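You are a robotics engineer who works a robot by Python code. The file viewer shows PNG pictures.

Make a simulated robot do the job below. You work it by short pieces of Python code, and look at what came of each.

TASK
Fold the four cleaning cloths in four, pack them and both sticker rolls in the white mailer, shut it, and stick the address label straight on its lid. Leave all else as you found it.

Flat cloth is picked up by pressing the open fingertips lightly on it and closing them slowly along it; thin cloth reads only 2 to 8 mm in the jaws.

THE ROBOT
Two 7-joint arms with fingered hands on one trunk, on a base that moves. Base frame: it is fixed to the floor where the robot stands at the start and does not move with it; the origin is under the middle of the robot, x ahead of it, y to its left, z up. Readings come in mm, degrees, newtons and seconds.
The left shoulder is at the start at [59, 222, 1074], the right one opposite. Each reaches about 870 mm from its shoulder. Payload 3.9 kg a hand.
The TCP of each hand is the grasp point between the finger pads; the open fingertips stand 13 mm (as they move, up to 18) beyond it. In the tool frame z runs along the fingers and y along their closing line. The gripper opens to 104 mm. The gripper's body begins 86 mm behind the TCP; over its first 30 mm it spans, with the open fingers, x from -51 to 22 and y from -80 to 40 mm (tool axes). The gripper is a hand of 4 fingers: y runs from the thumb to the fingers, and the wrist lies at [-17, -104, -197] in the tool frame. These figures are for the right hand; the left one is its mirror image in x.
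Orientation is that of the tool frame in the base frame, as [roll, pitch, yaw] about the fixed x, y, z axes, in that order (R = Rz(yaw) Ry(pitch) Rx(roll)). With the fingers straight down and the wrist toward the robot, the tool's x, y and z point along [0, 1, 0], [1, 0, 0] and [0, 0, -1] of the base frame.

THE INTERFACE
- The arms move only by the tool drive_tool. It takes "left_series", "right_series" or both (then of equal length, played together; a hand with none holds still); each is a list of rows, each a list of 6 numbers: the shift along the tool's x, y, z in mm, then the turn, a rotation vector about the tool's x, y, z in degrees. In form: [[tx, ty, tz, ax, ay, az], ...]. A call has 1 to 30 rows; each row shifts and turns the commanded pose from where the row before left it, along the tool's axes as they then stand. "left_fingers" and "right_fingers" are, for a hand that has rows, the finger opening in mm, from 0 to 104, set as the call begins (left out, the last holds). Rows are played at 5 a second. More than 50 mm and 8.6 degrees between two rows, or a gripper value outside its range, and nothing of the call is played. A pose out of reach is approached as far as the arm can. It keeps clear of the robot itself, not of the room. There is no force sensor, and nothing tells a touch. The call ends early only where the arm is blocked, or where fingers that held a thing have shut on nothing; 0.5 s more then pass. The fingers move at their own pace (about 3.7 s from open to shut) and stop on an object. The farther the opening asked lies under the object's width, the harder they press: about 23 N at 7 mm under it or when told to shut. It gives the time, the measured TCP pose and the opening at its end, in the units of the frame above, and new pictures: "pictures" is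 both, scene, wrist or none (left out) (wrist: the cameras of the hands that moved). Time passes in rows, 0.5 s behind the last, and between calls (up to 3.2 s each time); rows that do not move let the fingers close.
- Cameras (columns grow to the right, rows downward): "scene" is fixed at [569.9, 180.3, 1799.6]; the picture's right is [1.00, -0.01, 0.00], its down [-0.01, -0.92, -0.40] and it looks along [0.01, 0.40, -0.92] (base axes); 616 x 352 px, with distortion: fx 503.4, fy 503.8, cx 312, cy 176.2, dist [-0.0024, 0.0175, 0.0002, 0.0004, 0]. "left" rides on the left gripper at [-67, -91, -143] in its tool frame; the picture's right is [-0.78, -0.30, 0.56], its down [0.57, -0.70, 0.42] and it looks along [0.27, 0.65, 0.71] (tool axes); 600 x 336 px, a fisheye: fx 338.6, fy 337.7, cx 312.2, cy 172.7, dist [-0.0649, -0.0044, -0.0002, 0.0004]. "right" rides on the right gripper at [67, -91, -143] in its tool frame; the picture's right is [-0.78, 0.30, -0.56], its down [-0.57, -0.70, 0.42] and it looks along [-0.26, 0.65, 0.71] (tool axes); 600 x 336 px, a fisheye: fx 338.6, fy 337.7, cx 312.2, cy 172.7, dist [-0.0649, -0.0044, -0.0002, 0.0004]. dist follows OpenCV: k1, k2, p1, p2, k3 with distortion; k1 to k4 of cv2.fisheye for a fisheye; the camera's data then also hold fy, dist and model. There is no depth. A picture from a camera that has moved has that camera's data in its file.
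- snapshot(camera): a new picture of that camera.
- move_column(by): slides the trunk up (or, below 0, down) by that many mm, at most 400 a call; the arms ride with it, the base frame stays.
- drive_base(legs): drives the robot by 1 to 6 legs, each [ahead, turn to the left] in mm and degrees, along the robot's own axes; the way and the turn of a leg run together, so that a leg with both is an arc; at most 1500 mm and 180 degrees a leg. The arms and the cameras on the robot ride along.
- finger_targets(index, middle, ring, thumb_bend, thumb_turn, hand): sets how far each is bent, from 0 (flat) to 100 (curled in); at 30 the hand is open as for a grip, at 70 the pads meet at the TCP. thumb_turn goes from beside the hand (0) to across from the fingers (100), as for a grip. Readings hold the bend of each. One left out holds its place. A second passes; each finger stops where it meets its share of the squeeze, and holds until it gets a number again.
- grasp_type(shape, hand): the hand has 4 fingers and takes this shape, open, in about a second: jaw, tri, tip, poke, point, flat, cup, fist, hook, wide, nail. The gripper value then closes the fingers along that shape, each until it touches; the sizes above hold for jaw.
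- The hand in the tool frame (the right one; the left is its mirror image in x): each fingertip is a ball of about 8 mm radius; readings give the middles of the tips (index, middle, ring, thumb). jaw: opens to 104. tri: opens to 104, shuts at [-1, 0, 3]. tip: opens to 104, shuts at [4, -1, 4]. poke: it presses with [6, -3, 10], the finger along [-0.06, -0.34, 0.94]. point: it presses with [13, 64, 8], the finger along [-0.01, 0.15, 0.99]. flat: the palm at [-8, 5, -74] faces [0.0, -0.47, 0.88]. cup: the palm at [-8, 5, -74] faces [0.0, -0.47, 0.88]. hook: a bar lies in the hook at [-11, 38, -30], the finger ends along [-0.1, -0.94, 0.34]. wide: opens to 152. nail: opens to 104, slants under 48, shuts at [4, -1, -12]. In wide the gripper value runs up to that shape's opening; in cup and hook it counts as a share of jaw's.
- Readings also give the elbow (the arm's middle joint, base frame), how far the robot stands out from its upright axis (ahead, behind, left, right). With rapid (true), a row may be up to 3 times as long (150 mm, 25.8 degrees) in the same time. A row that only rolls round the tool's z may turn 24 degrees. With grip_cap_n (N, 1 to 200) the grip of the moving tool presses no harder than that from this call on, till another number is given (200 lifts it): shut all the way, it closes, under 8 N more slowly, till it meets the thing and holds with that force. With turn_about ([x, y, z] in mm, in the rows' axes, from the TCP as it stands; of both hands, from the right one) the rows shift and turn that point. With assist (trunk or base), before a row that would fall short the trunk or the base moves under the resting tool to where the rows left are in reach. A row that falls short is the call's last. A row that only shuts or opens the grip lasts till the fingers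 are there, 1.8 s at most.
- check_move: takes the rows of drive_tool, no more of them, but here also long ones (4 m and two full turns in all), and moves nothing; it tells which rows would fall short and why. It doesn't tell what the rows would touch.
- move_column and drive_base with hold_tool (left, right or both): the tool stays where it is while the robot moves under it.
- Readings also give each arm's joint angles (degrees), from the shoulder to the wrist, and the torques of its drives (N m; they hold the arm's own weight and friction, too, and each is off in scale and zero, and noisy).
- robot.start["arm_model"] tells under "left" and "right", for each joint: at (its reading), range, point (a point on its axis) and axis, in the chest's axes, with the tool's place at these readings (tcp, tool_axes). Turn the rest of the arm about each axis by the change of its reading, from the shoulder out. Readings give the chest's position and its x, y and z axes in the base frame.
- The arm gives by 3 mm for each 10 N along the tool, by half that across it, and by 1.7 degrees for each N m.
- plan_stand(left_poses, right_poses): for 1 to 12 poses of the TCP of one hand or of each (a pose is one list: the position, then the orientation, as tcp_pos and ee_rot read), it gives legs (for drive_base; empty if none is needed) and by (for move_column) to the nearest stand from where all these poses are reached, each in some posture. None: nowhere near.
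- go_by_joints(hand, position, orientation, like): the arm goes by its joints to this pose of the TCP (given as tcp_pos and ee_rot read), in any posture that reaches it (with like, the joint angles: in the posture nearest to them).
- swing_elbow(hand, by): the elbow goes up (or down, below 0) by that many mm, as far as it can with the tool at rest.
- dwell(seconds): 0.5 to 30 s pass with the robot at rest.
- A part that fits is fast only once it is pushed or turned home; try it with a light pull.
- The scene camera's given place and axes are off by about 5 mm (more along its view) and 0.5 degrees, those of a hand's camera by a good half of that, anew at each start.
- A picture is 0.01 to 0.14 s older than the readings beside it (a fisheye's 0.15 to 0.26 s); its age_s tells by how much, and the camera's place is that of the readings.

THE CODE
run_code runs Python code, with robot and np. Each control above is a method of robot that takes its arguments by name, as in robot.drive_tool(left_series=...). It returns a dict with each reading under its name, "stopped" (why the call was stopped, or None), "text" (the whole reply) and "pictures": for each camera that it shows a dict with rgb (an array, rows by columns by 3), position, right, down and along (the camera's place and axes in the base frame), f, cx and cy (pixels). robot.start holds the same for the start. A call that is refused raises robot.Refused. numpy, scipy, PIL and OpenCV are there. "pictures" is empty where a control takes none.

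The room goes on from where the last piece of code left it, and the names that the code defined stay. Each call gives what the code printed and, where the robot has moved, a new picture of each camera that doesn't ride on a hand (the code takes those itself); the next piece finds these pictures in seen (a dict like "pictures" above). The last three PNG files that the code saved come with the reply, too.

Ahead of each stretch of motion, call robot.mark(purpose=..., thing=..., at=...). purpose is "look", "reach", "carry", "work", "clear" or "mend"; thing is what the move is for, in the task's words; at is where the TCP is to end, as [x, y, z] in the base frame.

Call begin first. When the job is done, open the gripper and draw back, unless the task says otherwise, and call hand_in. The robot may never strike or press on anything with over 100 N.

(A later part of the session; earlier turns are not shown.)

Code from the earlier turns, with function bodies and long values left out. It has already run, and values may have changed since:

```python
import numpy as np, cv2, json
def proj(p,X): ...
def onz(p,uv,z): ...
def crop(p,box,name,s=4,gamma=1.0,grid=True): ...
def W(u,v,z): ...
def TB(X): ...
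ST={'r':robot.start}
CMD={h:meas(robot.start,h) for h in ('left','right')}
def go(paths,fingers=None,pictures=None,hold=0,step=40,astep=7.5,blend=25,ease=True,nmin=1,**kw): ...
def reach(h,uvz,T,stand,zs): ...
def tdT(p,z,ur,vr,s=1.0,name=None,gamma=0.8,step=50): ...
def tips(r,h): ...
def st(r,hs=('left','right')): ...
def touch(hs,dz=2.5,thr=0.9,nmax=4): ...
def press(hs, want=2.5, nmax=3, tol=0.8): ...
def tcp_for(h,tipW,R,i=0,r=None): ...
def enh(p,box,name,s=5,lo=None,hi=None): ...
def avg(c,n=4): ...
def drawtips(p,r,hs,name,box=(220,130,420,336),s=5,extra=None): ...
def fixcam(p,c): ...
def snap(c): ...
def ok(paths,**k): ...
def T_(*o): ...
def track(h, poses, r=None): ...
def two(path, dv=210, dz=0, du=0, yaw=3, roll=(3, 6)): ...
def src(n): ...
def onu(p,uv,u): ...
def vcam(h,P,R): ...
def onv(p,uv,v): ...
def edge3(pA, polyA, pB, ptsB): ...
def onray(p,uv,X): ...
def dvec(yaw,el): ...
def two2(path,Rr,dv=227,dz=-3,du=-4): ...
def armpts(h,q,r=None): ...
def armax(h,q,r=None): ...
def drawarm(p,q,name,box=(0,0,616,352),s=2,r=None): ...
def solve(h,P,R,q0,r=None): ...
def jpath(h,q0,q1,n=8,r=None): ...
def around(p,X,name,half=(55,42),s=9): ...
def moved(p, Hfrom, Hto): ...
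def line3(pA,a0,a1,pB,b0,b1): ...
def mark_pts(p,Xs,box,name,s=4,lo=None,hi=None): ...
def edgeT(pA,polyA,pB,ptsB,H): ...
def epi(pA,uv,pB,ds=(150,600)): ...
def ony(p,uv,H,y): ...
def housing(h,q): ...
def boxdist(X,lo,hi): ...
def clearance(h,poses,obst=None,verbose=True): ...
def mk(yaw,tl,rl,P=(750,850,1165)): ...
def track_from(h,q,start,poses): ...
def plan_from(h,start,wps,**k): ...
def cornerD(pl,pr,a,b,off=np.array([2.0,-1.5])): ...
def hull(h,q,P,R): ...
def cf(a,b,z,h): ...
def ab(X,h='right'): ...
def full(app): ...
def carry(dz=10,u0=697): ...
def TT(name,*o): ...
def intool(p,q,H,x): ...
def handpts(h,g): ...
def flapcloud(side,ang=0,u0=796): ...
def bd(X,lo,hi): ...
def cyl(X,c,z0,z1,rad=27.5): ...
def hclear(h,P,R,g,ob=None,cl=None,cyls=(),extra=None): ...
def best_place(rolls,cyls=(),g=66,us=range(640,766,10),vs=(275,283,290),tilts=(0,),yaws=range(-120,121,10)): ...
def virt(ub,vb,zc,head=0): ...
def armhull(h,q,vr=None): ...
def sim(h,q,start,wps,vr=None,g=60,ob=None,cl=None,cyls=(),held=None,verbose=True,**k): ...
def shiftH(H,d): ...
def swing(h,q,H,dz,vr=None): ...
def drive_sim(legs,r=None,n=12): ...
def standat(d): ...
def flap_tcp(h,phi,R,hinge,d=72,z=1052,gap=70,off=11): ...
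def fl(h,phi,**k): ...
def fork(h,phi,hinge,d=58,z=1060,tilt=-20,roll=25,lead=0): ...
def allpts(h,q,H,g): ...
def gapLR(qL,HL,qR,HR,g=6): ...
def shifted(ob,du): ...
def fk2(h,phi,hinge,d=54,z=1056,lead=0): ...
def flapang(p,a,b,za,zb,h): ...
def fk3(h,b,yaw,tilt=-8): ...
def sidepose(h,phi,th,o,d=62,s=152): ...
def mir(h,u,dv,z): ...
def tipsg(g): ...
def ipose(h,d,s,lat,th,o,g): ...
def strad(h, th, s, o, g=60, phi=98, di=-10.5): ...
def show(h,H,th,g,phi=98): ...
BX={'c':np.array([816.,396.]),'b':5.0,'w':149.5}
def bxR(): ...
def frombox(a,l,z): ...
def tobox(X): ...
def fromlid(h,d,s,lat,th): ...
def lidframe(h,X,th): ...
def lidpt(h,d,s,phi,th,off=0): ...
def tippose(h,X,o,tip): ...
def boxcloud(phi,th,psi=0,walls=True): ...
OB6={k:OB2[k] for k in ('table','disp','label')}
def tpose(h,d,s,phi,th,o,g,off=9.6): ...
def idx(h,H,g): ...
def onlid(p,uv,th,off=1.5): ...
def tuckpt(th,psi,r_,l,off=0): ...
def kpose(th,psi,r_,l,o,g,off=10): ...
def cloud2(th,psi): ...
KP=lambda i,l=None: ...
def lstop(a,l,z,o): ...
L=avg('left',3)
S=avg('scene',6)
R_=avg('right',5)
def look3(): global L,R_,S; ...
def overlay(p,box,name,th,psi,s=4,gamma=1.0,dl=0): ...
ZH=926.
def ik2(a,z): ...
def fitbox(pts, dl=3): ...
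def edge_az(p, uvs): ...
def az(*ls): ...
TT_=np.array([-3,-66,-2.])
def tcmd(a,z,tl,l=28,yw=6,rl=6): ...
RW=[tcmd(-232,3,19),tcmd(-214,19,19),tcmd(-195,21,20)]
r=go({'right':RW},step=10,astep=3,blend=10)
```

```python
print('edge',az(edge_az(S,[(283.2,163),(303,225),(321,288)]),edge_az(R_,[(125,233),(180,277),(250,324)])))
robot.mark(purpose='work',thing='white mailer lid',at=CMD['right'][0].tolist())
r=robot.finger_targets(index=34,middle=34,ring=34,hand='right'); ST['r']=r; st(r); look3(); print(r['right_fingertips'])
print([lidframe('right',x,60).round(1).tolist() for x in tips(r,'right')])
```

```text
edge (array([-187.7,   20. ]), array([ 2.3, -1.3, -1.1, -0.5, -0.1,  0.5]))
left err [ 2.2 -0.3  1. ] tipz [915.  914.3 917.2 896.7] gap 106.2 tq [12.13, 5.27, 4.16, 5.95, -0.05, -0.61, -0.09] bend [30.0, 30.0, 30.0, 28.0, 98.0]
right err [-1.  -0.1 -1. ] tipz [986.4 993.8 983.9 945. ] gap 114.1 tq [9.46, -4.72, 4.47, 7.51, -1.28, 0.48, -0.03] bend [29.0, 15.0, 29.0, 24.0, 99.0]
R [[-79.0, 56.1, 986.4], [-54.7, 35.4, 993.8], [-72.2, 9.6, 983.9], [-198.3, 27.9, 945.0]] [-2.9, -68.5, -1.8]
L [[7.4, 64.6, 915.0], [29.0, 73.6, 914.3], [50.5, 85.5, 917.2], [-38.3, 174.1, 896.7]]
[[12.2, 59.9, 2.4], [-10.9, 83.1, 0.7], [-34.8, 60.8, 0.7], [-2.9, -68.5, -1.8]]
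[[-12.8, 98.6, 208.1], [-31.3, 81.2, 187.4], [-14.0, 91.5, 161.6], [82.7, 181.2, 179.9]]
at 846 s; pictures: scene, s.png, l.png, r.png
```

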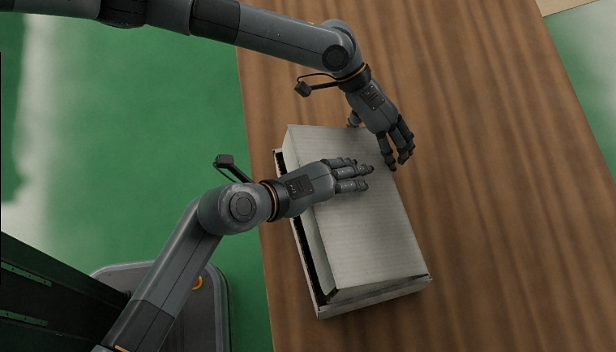

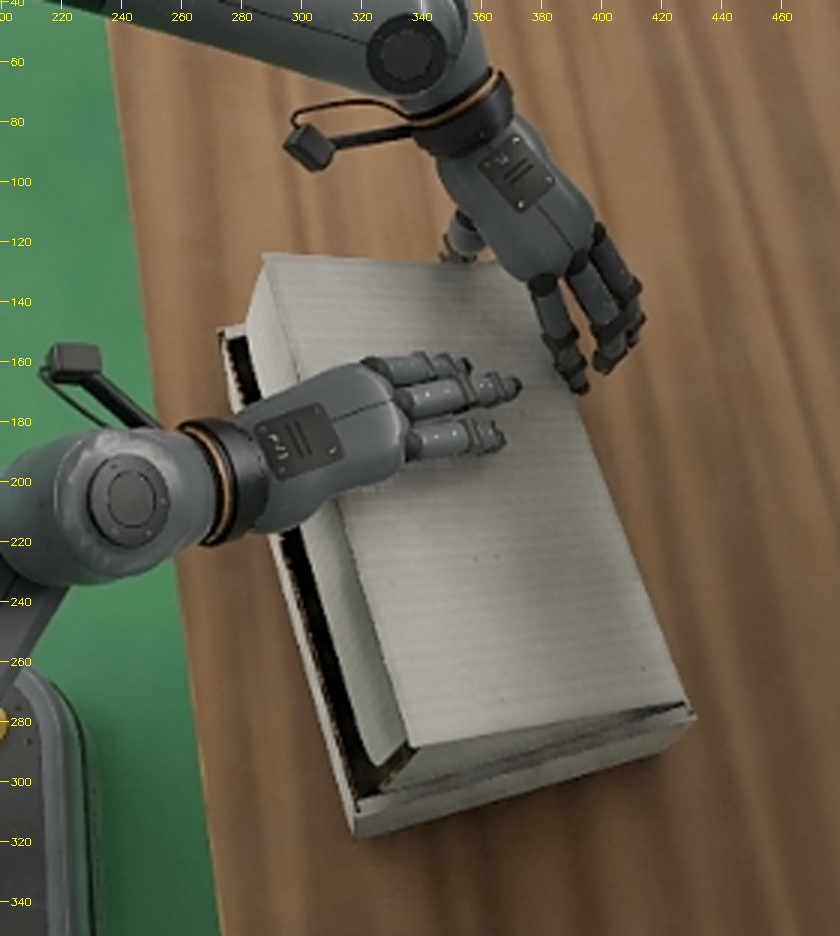

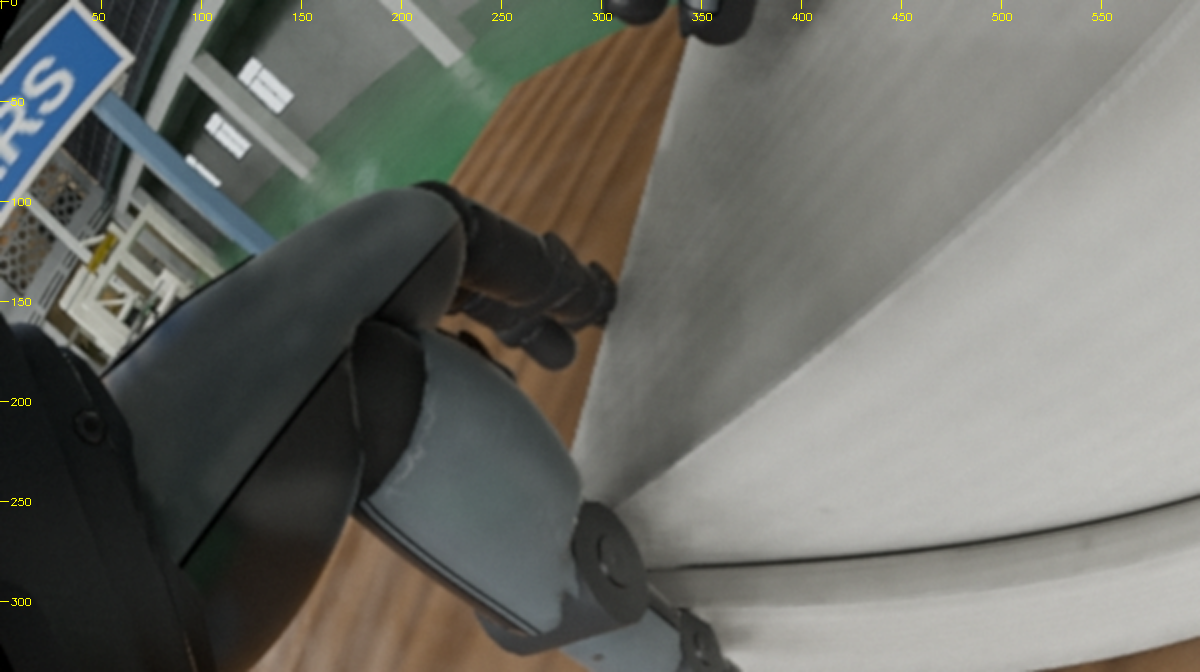

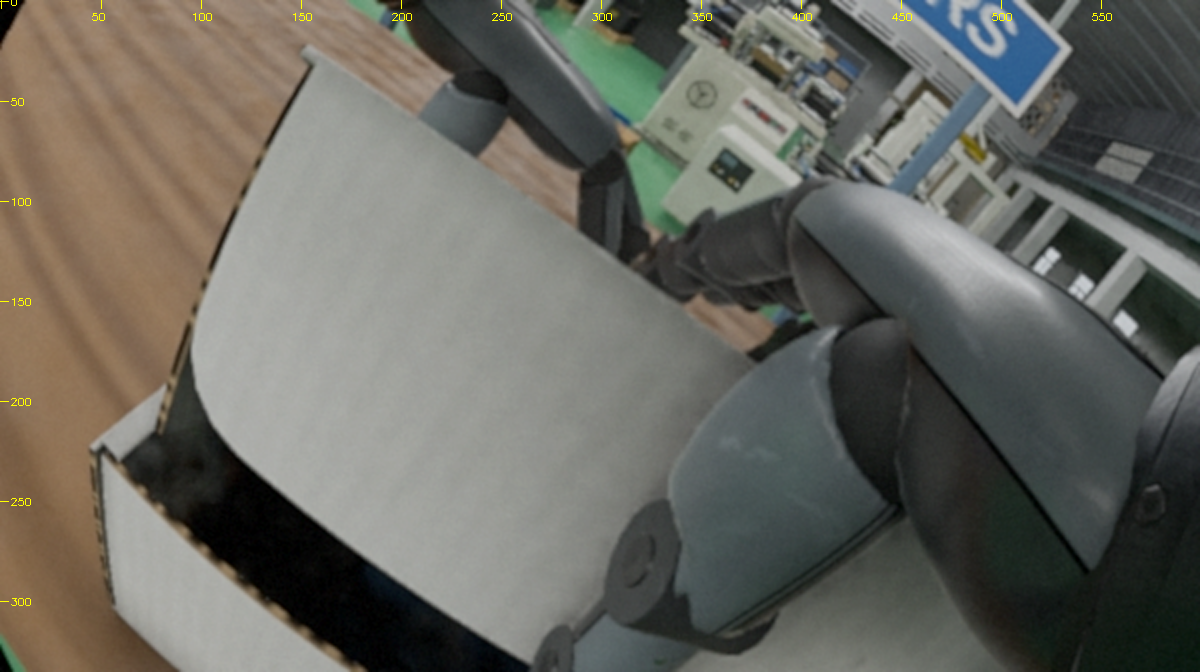

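```python
RW=[tcmd(-195,14,19,rl=4),tcmd(-196,11,15,rl=3)]
print(ok({'right':RW}))
robot.mark(purpose='work',thing='white mailer lid',at=RW[-1][0].tolist())
r=go({'right':RW},step=5,astep=1.5,blend=3); st(r); look3(); print(r['right_fingertips'])
print([lidframe('right',x,71).round(1).tolist() for x in tips(r,'right')])
```

```text
ok
right uvz [666.4 424.7 959.9] err [-1.4  0.5  7.6] aerr [ 0.8 -2.4  0.2] gap 108.3 q [ 18.   9. -59.  81. -28. -48.  68.]
t 847.9
left err [ 1.5 -0.6  1.7] tipz [915.6 914.9 917.9 897.6] gap 106.2 tq [11.83, 5.0, 3.19, 6.59, 0.34, -1.09, -0.05] bend [31.0, 30.0, 30.0, 28.0, 98.0]
right err [-1.4  0.5  7.6] tipz [974.6 975.  973.8 942.3] gap 108.3 tq [5.36, -2.09, 2.73, 2.73, 0.61, -0.41, 0.0] bend [32.0, 24.0, 33.0, 40.0, 99.0]
R [[-77.6, 56.3, 974.6], [-66.5, 34.2, 975.0], [-77.9, 10.7, 973.8], [-194.1, 28.7, 942.3]] [-3.1, -63.5, -1.7]
L [[6.9, 64.5, 915.6], [28.4, 73.6, 914.9], [49.9, 85.6, 917.9], [-39.1, 174.4, 897.6]]
[[11.5, 59.5, 4.0], [-11.7, 67.9, 4.9], [-33.7, 54.4, 0.6], [-3.1, -63.5, -1.7]]
[[-20.7, 89.2, 208.3], [-24.7, 78.9, 186.2], [-19.9, 89.2, 162.7], [47.8, 188.9, 180.7]]
at 848 s; pictures: scene, s.png, l.png, r.png
```

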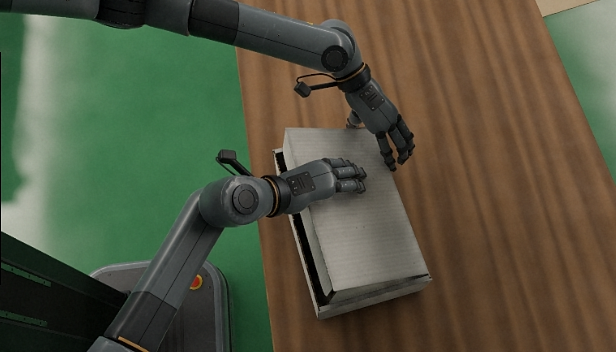

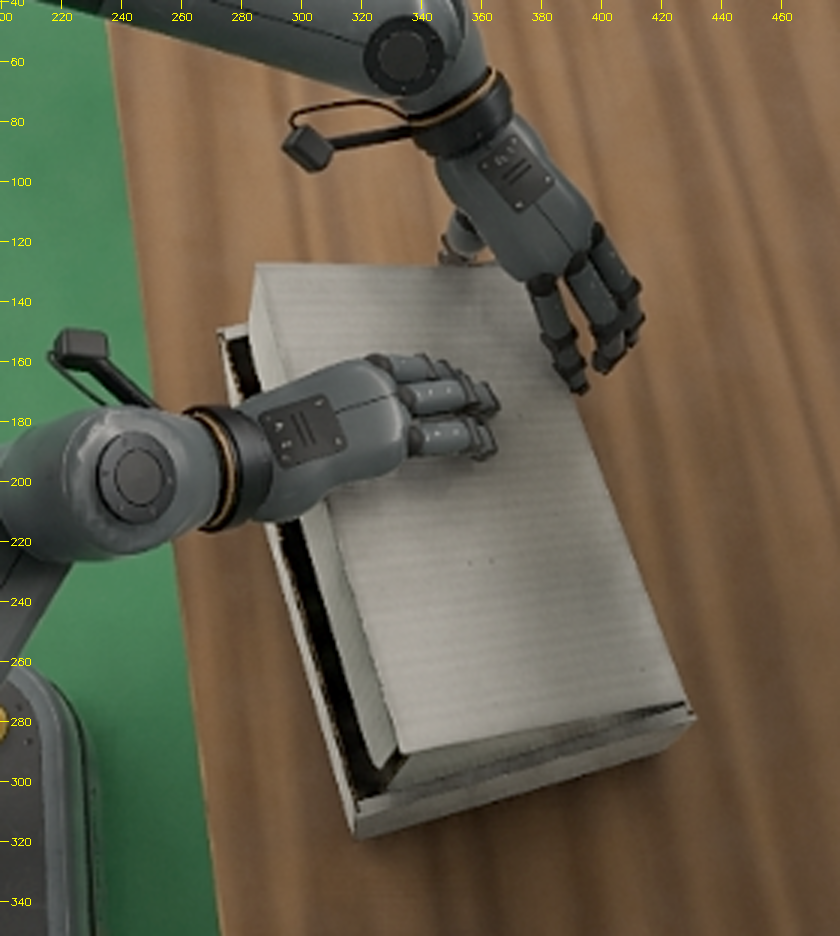

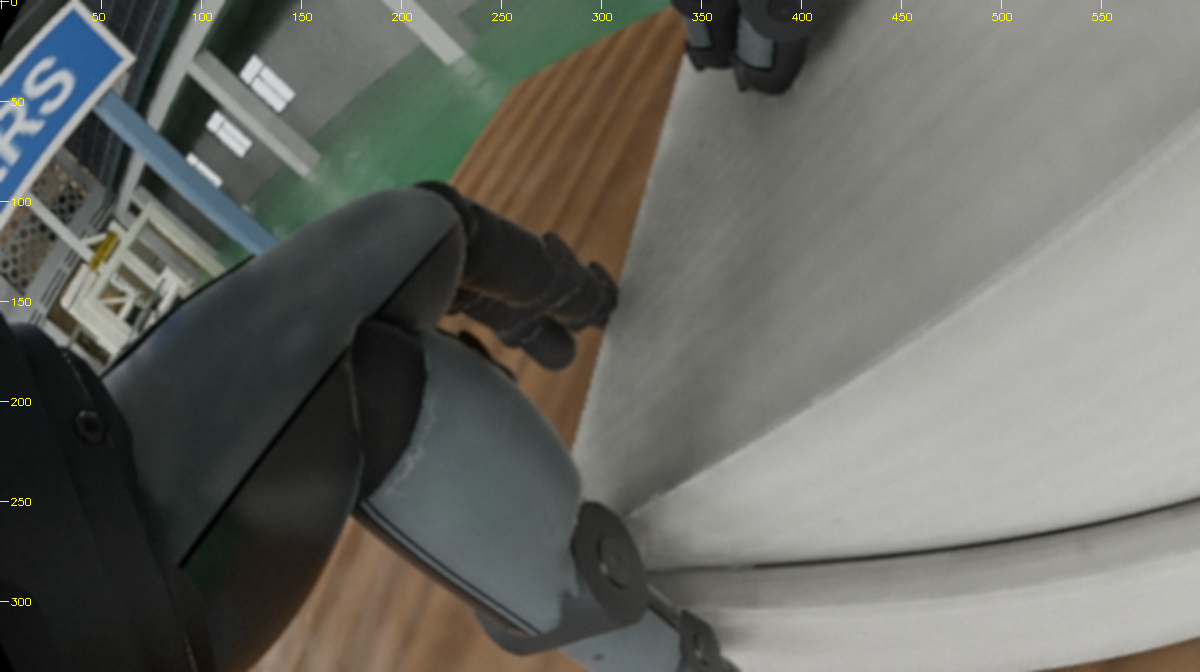

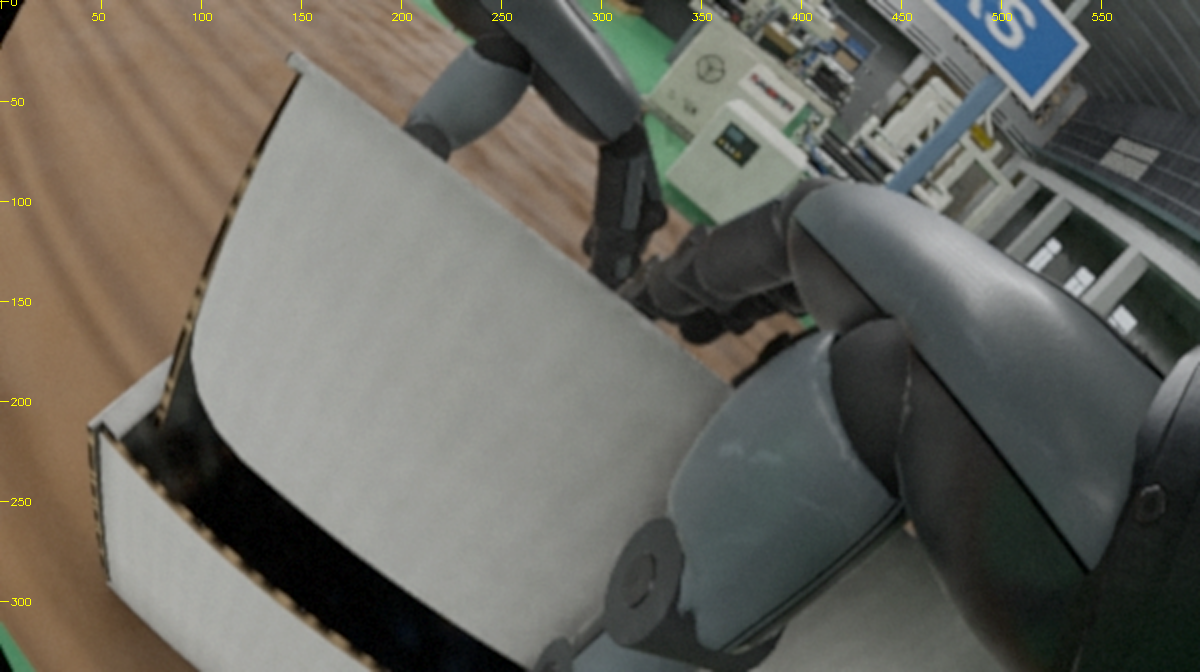

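```python
print('edge',az(edge_az(S,[(283.8,166),(303.5,227),(321.5,289)]),edge_az(R_,[(125,232),(180,277),(250,324)])))
print('knee',az(edge_az(R_,[(170,42),(250,100),(340,172)]),edge_az(L,[]),edge_az(S,[(285.5,132),(314,230),(331.5,285)])))
print('rim',az(edge_az(R_,[(70,232),(120,280),(170,322)]),edge_az(S,[(275,158),(298,240),(316,303)])))
print(tobox(tips(r,'right'))[3]-[0,0,ZH], proj(R_,W(*tips(r,'right')[3])))
crop(R_,(200,236,380,336),'r.png',s=6,gamma=0.7); crop(S,(290,250,370,325),'s.png',s=10,gamma=0.7); crop(R_,(30,10,200,260),'r2.png',s=4,gamma=0.7)
```

```text
edge (array([-187.3,   13.3]), array([ 2.7, -1.2, -1.5, -0.3,  0.1,  0.2]))
knee (array([-176.4,   99. ]), array([ 0. , -0.4,  0.4,  0.1,  0.9, -1. ]))
rim (array([-200.7,   -5.3]), array([-0.9, -0.3,  1.3,  0.3,  0.1, -0.5]))
[-194.1   28.7   16.3] [[274.9 347.8]]
at 848 s; pictures: r.png, s.png, r2.png
```

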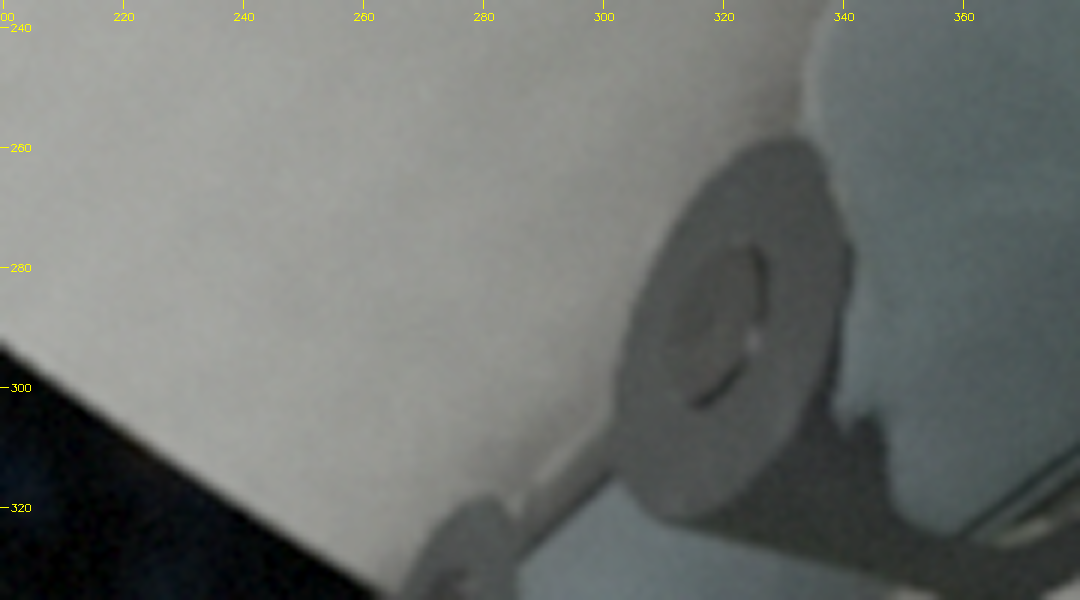

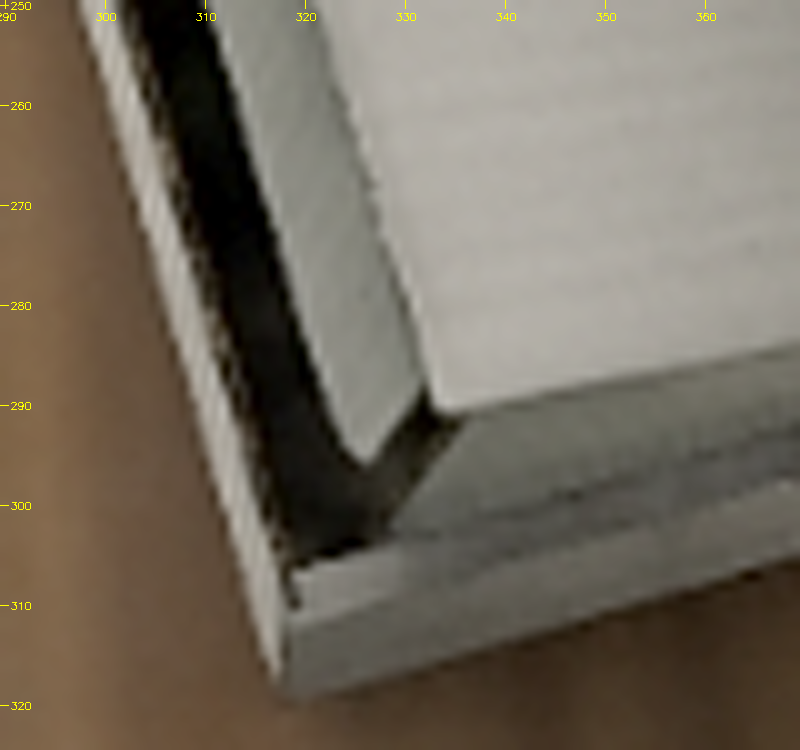

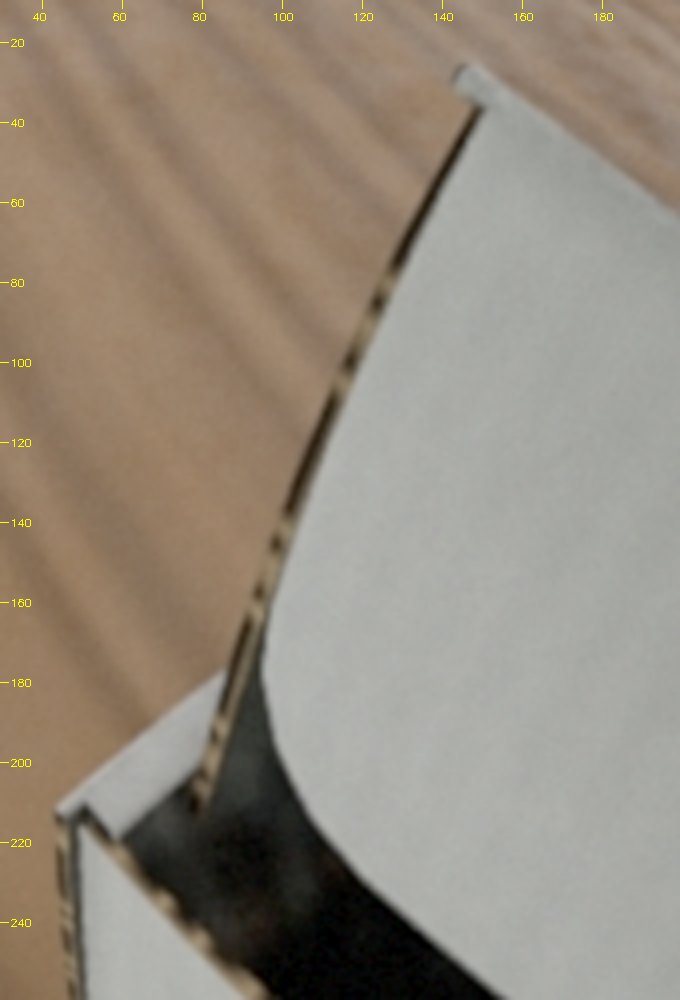

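```python
r=robot.finger_targets(thumb_bend=26,hand='right'); ST['r']=r; st(r); look3(); print(r['right_fingertips'])
```

```text
left err [1.3 1.  1.1] tipz [916.6 914.2 917.2 897.1] gap 107.1 tq [13.17, 3.25, 3.53, 6.98, 0.37, -0.94, 0.01] bend [31.0, 30.0, 30.0, 28.0, 98.0]
right err [-0.5  0.5  7.5] tipz [974.6 973.9 973.7 943.4] gap 113.6 tq [5.34, -3.11, 2.62, 2.75, 0.79, -0.41, 0.08] bend [32.0, 29.0, 34.0, 0.0, 99.0]
R [[-76.8, 56.4, 974.6], [-72.1, 34.4, 973.9], [-76.6, 10.1, 973.7], [-199.5, 27.5, 943.4]] [-3.2, -69.2, -5.0]
L [[8.3, 65.7, 916.6], [28.6, 75.3, 914.2], [50.0, 87.4, 917.2], [-39.2, 176.0, 897.1]]
[[11.5, 59.5, 4.0], [-10.9, 61.4, 4.2], [-34.4, 54.6, 1.0], [-3.2, -69.2, -5.0]]
at 849 s; pictures: scene, s.png, l.png, r.png
```

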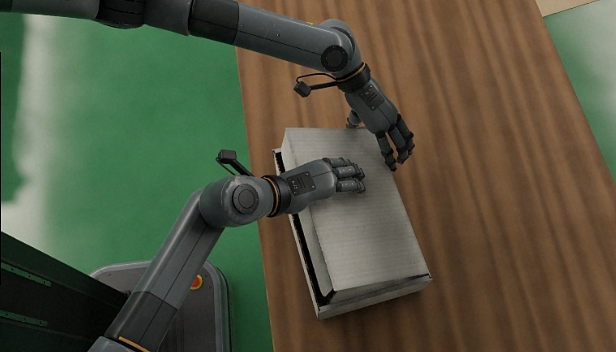

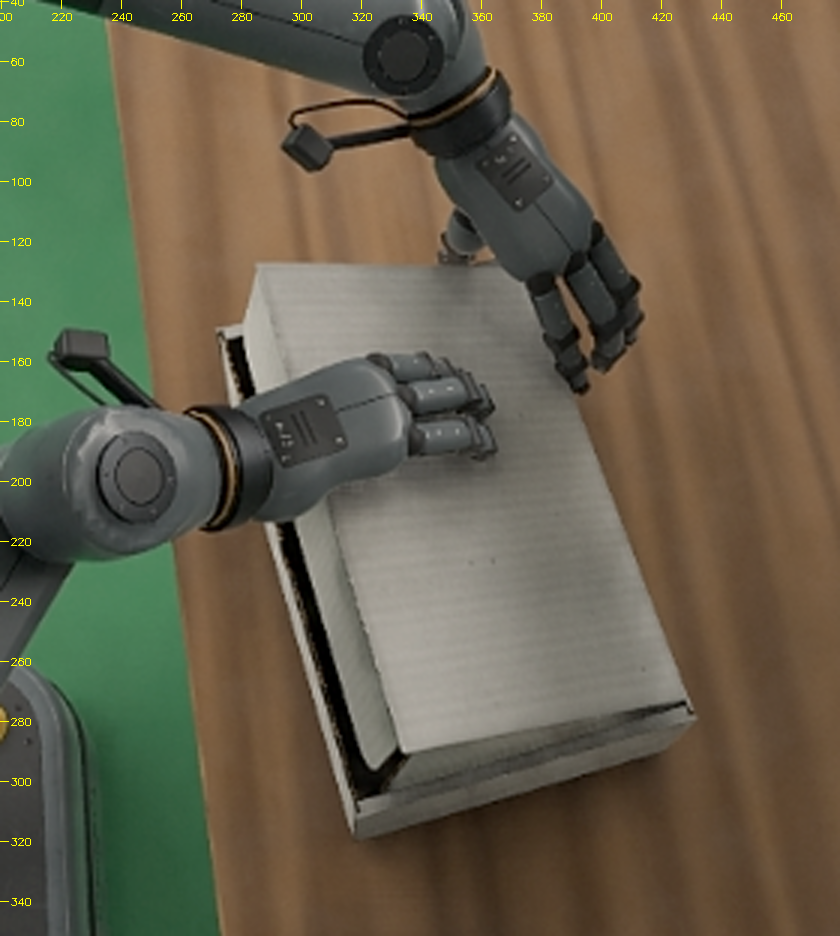

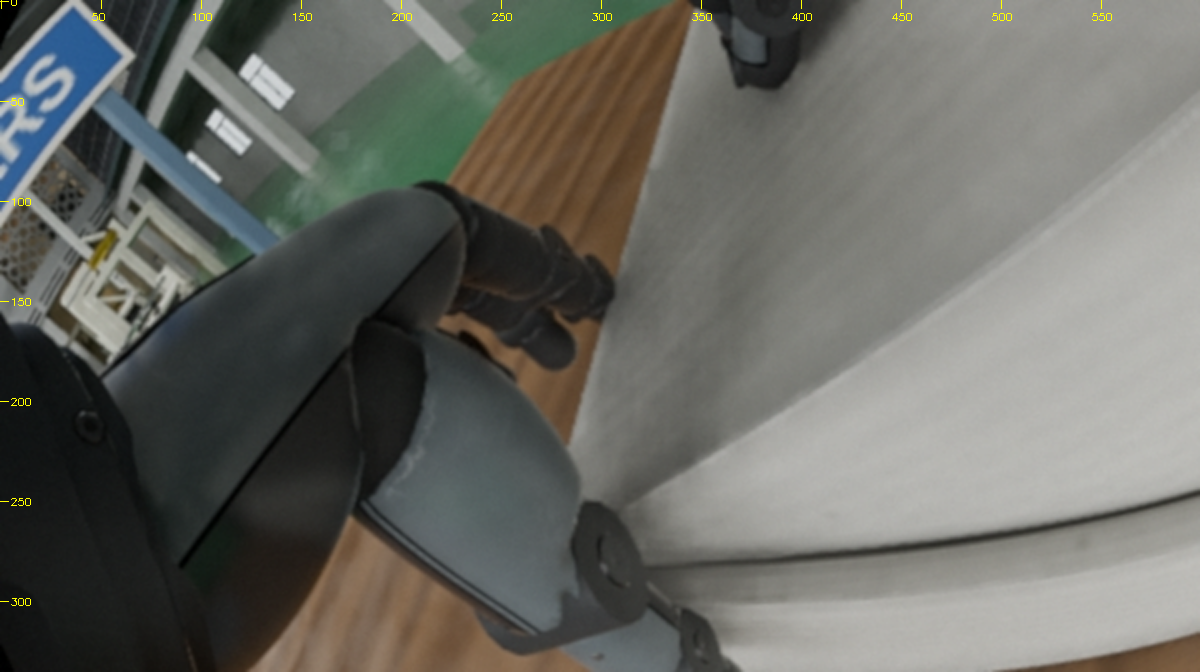

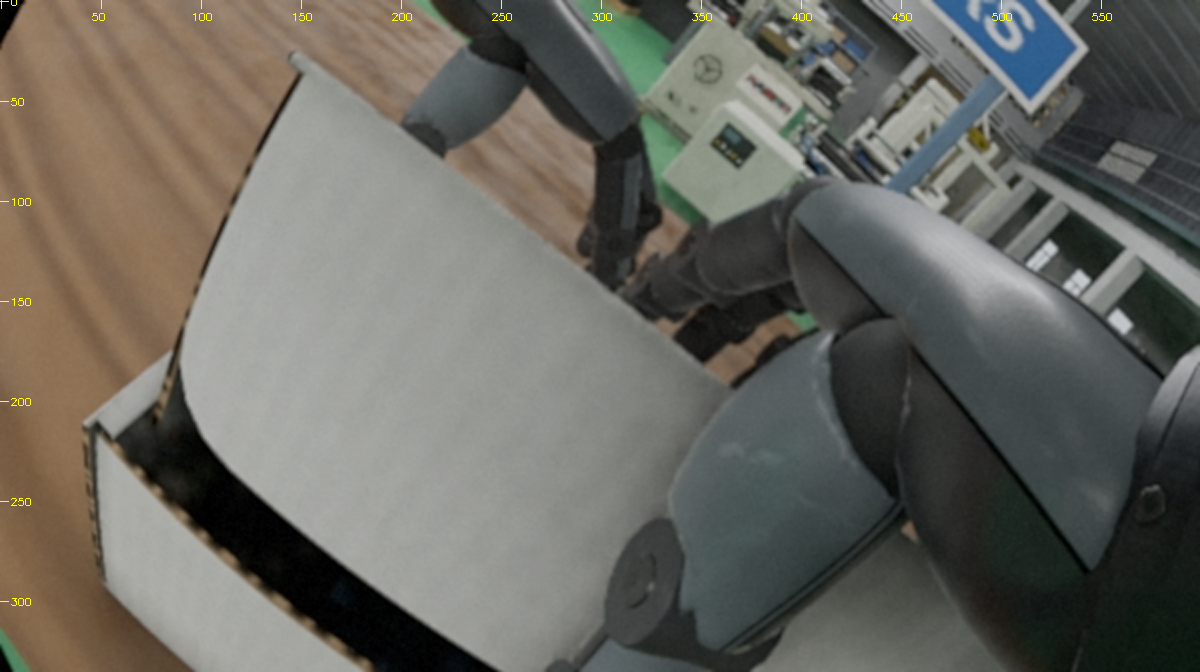

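```python
TT_=np.array([-3,-69,-4.])
RW=[tcmd(-198,15,25,rl=3),tcmd(-197,16,38,rl=3)]
sim('right',r['right_joint angles'],CMD['right'],RW,g=104,ob=OB6,step=8)
print(ok({'right':RW}))
robot.mark(purpose='mend',thing='white mailer lid',at=RW[-1][0].tolist())
r=go({'right':RW},step=8,astep=4,blend=3); st(r)
r=robot.finger_targets(index=58,middle=58,ring=58,hand='right'); ST['r']=r; st(r); look3(); print(r['right_fingertips'])
print([lidframe('right',x,61).round(1).tolist() for x in tips(r,'right')])
```

```text
right 5 rows; err 0.0 q [ 13.  13. -60.  78. -68. -39. 100.] elbow [ 264.   84. 1134.] |J6|min 39.0 {}
ok
right uvz [657.8 422.4 980.6] err [-1.7 -0.2 -0.9] aerr [-0.   0.2  0. ] gap 99.7 q [ 12.  13. -60.  79. -68. -39.  99.]
t 851.3
left err [ 2.1 -0.6  1.4] tipz [914.8 914.7 917.7 897.1] gap 105.6 tq [12.74, 4.5, 3.57, 5.65, -0.08, -0.57, -0.08] bend [31.0, 30.0, 30.0, 28.0, 98.0]
right err [-1.7 -0.2 -0.9] tipz [1005.1 1011.4 1012.1  941.8] gap 99.7 tq [8.37, -3.9, 3.68, 7.81, -0.69, -0.26, -0.03] bend [38.0, 31.0, 34.0, 22.0, 99.0]
left err [0.8 0.6 0.3] tipz [915.6 913.5 916.4 896.1] gap 107.5 tq [14.68, 5.11, 4.7, 6.11, 0.15, 0.25, -0.02] bend [29.0, 30.0, 30.0, 28.0, 98.0]
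right err [-0.7  0.3 -0.5] tipz [993.1 991.3 992.3 941.1] gap 79.0 tq [6.44, -3.75, 3.23, 7.61, -0.5, -0.07, -0.05] bend [56.0, 59.0, 61.0, 16.0, 99.0]
R [[-120.4, 48.8, 993.1], [-121.5, 28.9, 991.3], [-121.6, 8.2, 992.3], [-196.4, 29.1, 941.1]] [-2.5, -68.2, -2.8]
L [[7.6, 64.0, 915.6], [27.6, 74.5, 913.5], [49.1, 86.4, 916.4], [-40.6, 176.0, 896.1]]
[[8.8, 25.0, 4.7], [-10.8, 21.4, 3.1], [-31.3, 20.2, -0.1], [-2.5, -68.2, -2.8]]
[[-0.3, 137.8, 200.8], [1.8, 137.9, 180.9], [1.0, 138.5, 160.2], [82.0, 179.0, 181.1]]
at 853 s; pictures: scene, s.png, l.png, r.png
```

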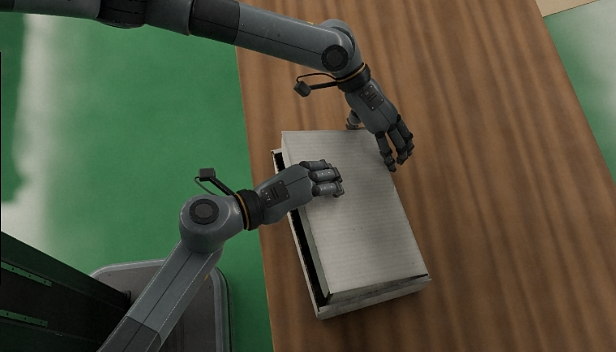

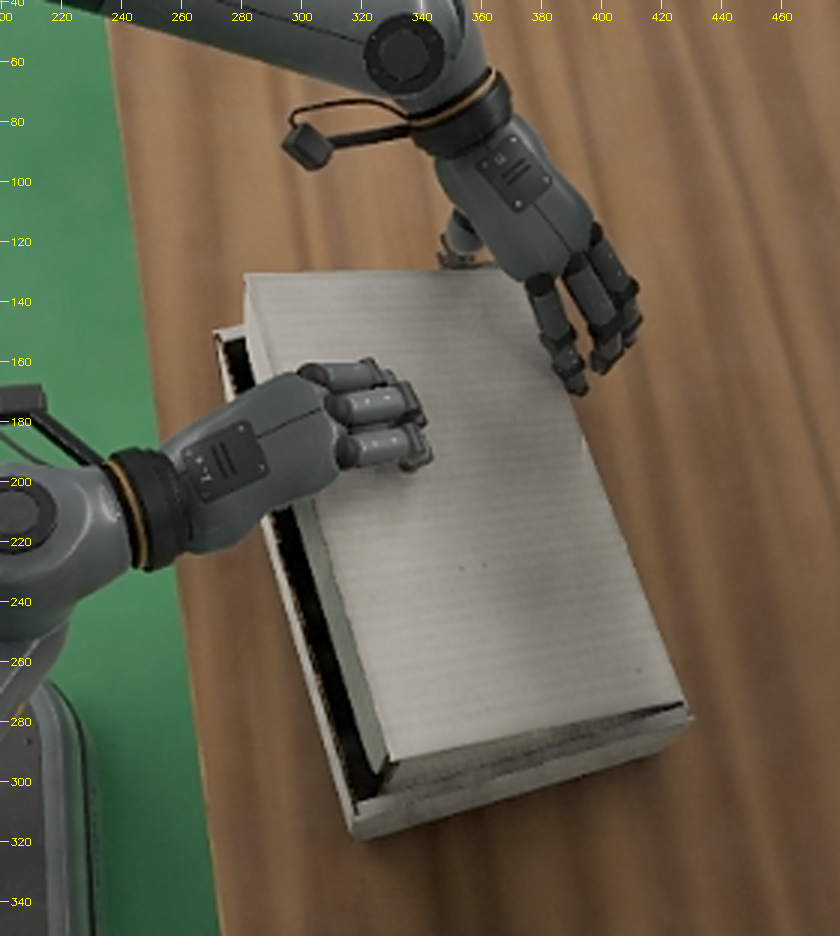

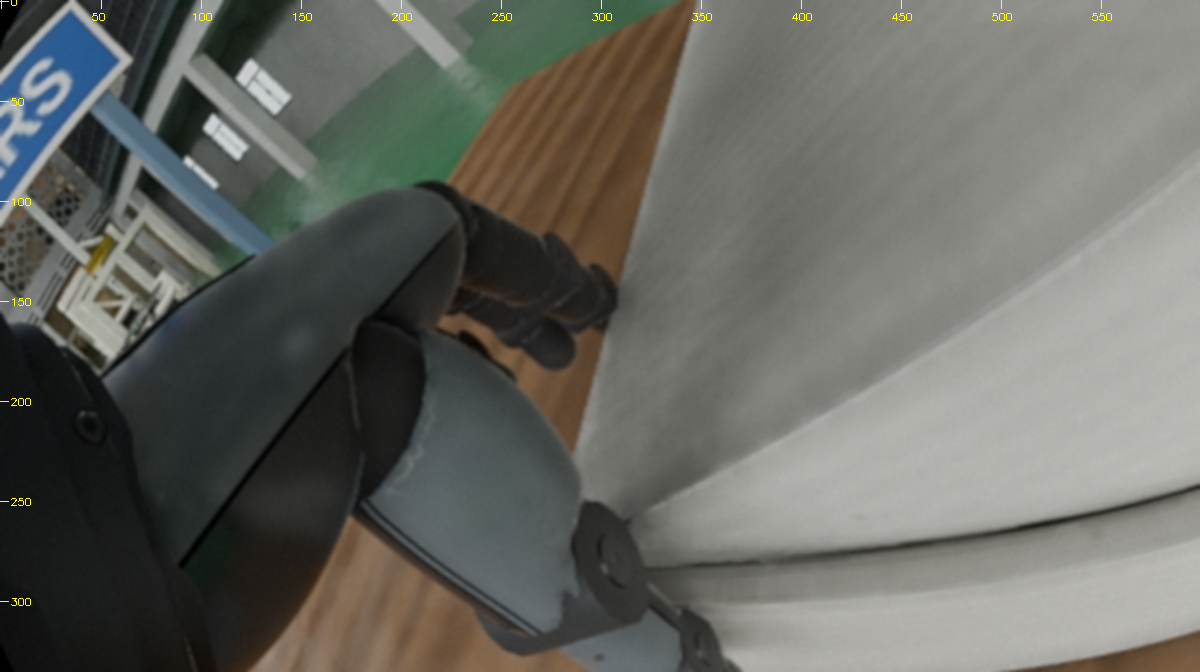

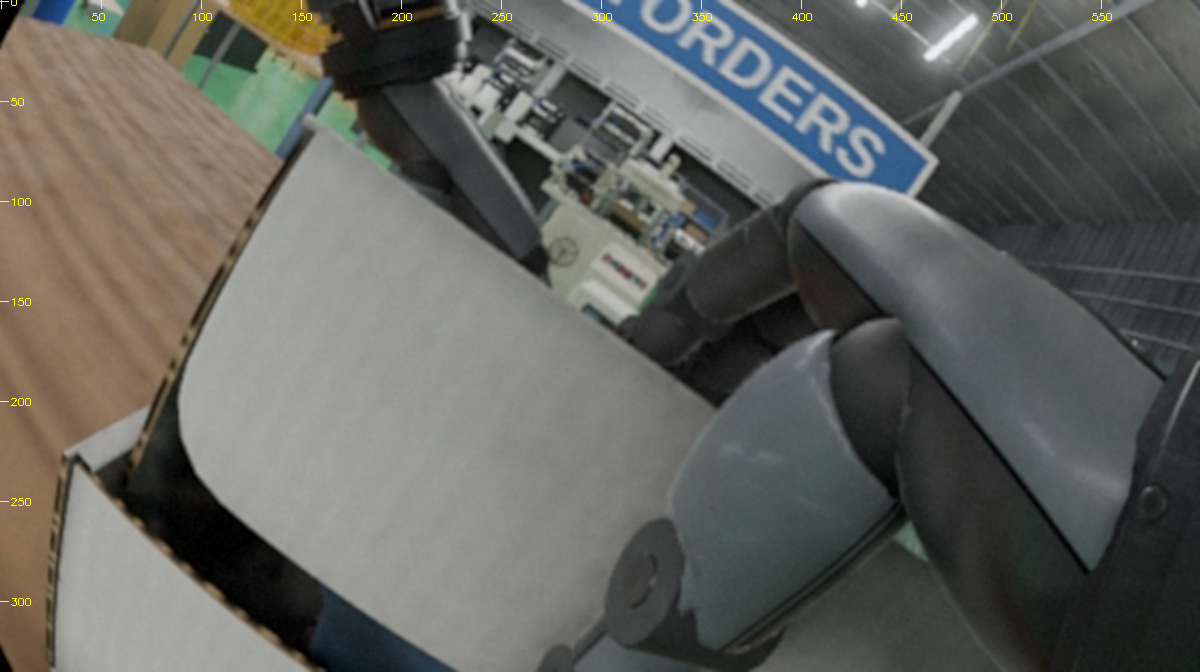

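```python
FT=np.array([-11,22,3.])
def fcmd(th,s,tl,off=10.5,l=29): return tippose('right',fromlid('right',-off,s,152+l,th),(6,tl,3),FT)
BX['c']=BX['c']-[1.5,0]
RW=[fcmd(69,134,32.5),fcmd(73,131,27),fcmd(80,130,20),fcmd(86,130,13)]
print(tobox(TB(CMD['right'][0]+CMD['right'][1]@FT))-[0,0,ZH],lidframe('right',TB(CMD['right'][0]+CMD['right'][1]@FT),65.5))
for H in RW: print((tobox(TB(H[0]+H[1]@TT_))-[0,0,ZH]).round(),(tobox(TB(H[0]+H[1]@[0,-60,-45]))-[0,0,ZH]).round(),(tobox(TB(H[0]+H[1]@[0,-45,-78]))-[0,0,ZH]).round())
print(ok({'right':RW}))
```

```text
[-118.9   28.2   66.2] [-10.9 135.6 180.2]
[-202.   28.   15.] [-217.   27.   55.] [-222.   25.   91.]
[-207.   28.   14.] [-218.   27.   54.] [-219.   26.   91.]
[-215.   27.    9.] [-220.   28.   50.] [-217.   26.   87.]
[-220.   27.    6.] [-220.   28.   48.] [-213.   27.   84.]
ok
at 853 s; pictures: scene
```

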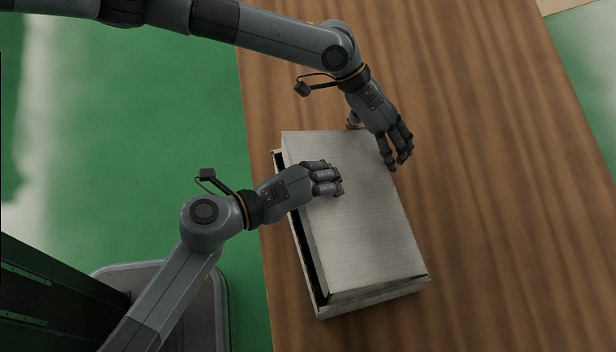

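```python
RW=[fcmd(69,130,32.5),fcmd(73,127,27),fcmd(80,127,20),fcmd(87,127,12)]
robot.mark(purpose='work',thing='white mailer lid',at=RW[-1][0].tolist())
r=go({'right':RW},step=8,astep=4,blend=4); st(r); look3(); print(r['right_fingertips'])
print([lidframe('right',x,87).round(1).tolist() for x in tips(r,'right')])
```

```text
right uvz [649.6 422.3 942.5] err [0.2 0.4 0.4] aerr [ 0.1 -0.2  0.1] gap 74.0 q [ 19.  11. -62.  83. -21. -51.  67.]
t 854.8
left err [1.1 0.7 0.2] tipz [914.5 913.3 916.2 896.1] gap 104.6 tq [14.34, 3.88, 4.65, 6.18, 0.12, 0.01, -0.06] bend [32.0, 30.0, 30.0, 28.0, 98.0]
right err [0.2 0.4 0.4] tipz [942.3 943.3 945.9 930.7] gap 74.0 tq [7.16, -3.54, 2.96, 6.67, -0.72, 0.18, -0.08] bend [60.0, 57.0, 57.0, 3.0, 99.0]
R [[-129.5, 49.4, 942.3], [-123.1, 29.6, 943.3], [-121.2, 9.5, 945.9], [-215.9, 28.0, 930.7]] [-2.5, -68.2, -2.8]
L [[7.5, 65.7, 914.5], [29.4, 74.4, 913.3], [51.0, 86.2, 916.2], [-38.8, 175.8, 896.1]]
[[9.2, 20.4, 5.1], [-11.2, 24.8, 3.9], [-31.2, 25.1, 0.3], [-2.5, -68.2, -2.8]]
[[-9.5, 130.2, 201.4], [-10.9, 123.8, 181.6], [-13.5, 122.1, 161.5], [6.6, 215.8, 180.0]]
at 855 s; pictures: scene, s.png, l.png, r.png
```

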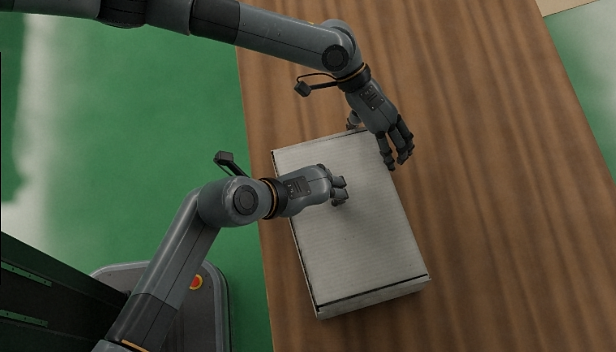

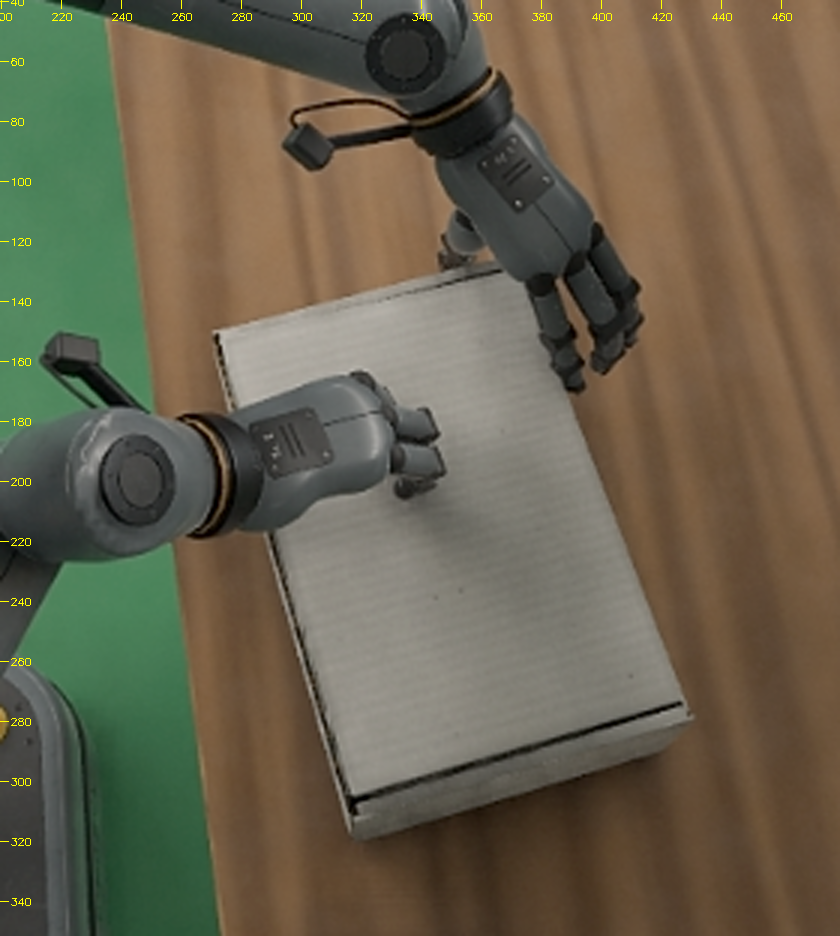

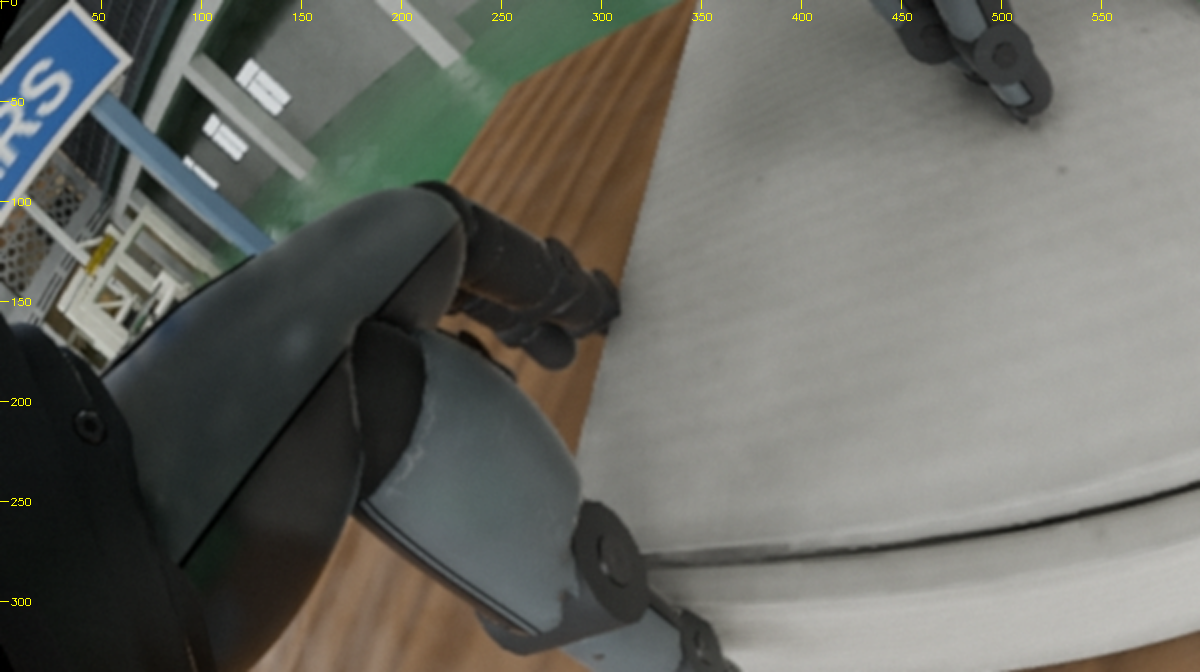

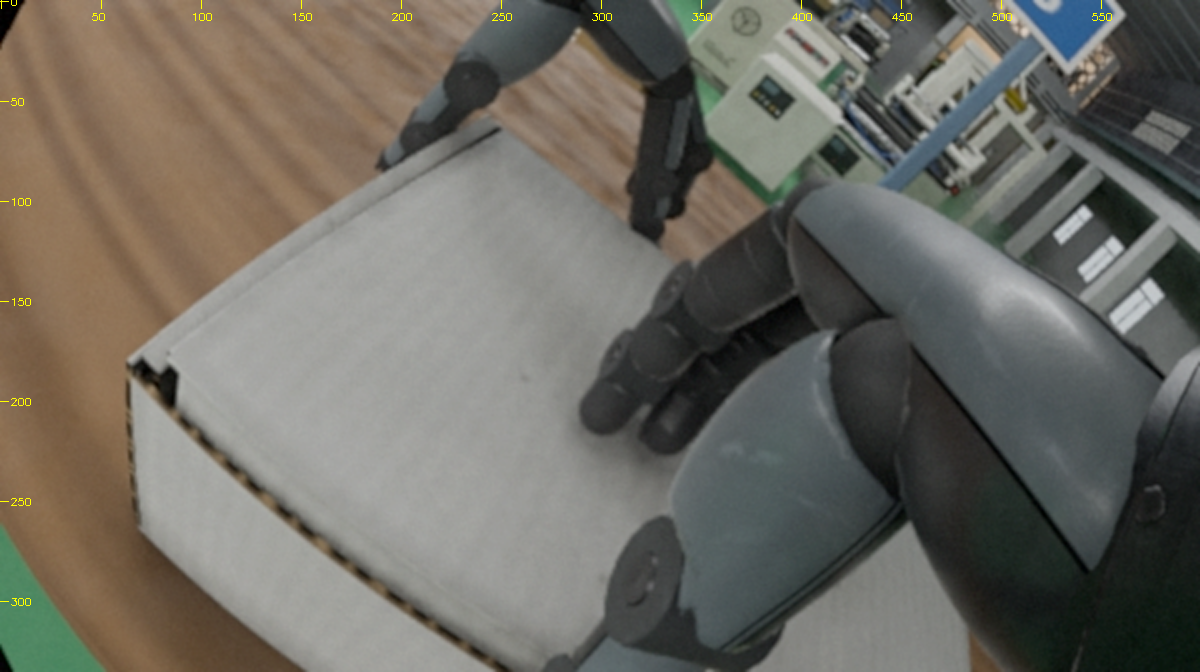

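```python
RW=[fcmd(90,127,10,off=7.5)]
robot.mark(purpose='work',thing='white mailer lid',at=RW[-1][0].tolist())
r=go({'right':RW},step=4,astep=4); st(r); look3(); print(r['right_fingertips'])
crop(R_,(40,140,200,300),'r.png',s=6,gamma=0.9)
```

```text
right uvz [649.3 422.3 933.5] err [0.7 0.4 0.3] aerr [-0.  -0.1  0. ] gap 74.0 q [ 20.  10. -62.  81. -19. -52.  65.]
t 855.9
left err [1.3 0.2 0.5] tipz [912.7 913.7 916.7 896.3] gap 104.0 tq [13.69, 5.57, 4.92, 6.02, -0.02, 0.16, 0.05] bend [33.0, 30.0, 30.0, 28.0, 98.0]
right err [0.7 0.4 0.3] tipz [932.8 933.4 936.  924.2] gap 74.0 tq [7.32, -3.89, 3.4, 6.44, -0.64, -0.05, -0.14] bend [60.0, 57.0, 57.0, 3.0, 99.0]
R [[-130.7, 48.3, 932.8], [-123.3, 29.5, 933.4], [-121.3, 9.4, 936.0], [-216.5, 28.0, 924.2]] [-2.5, -68.2, -2.8]
L [[8.5, 65.8, 912.7], [29.5, 74.0, 913.7], [51.1, 85.9, 916.7], [-38.7, 175.3, 896.3]]
[[8.3, 19.4, 4.6], [-11.2, 24.8, 3.9], [-31.2, 25.1, 0.3], [-2.5, -68.2, -2.8]]
at 856 s; pictures: scene, s.png, l.png, r.png
```

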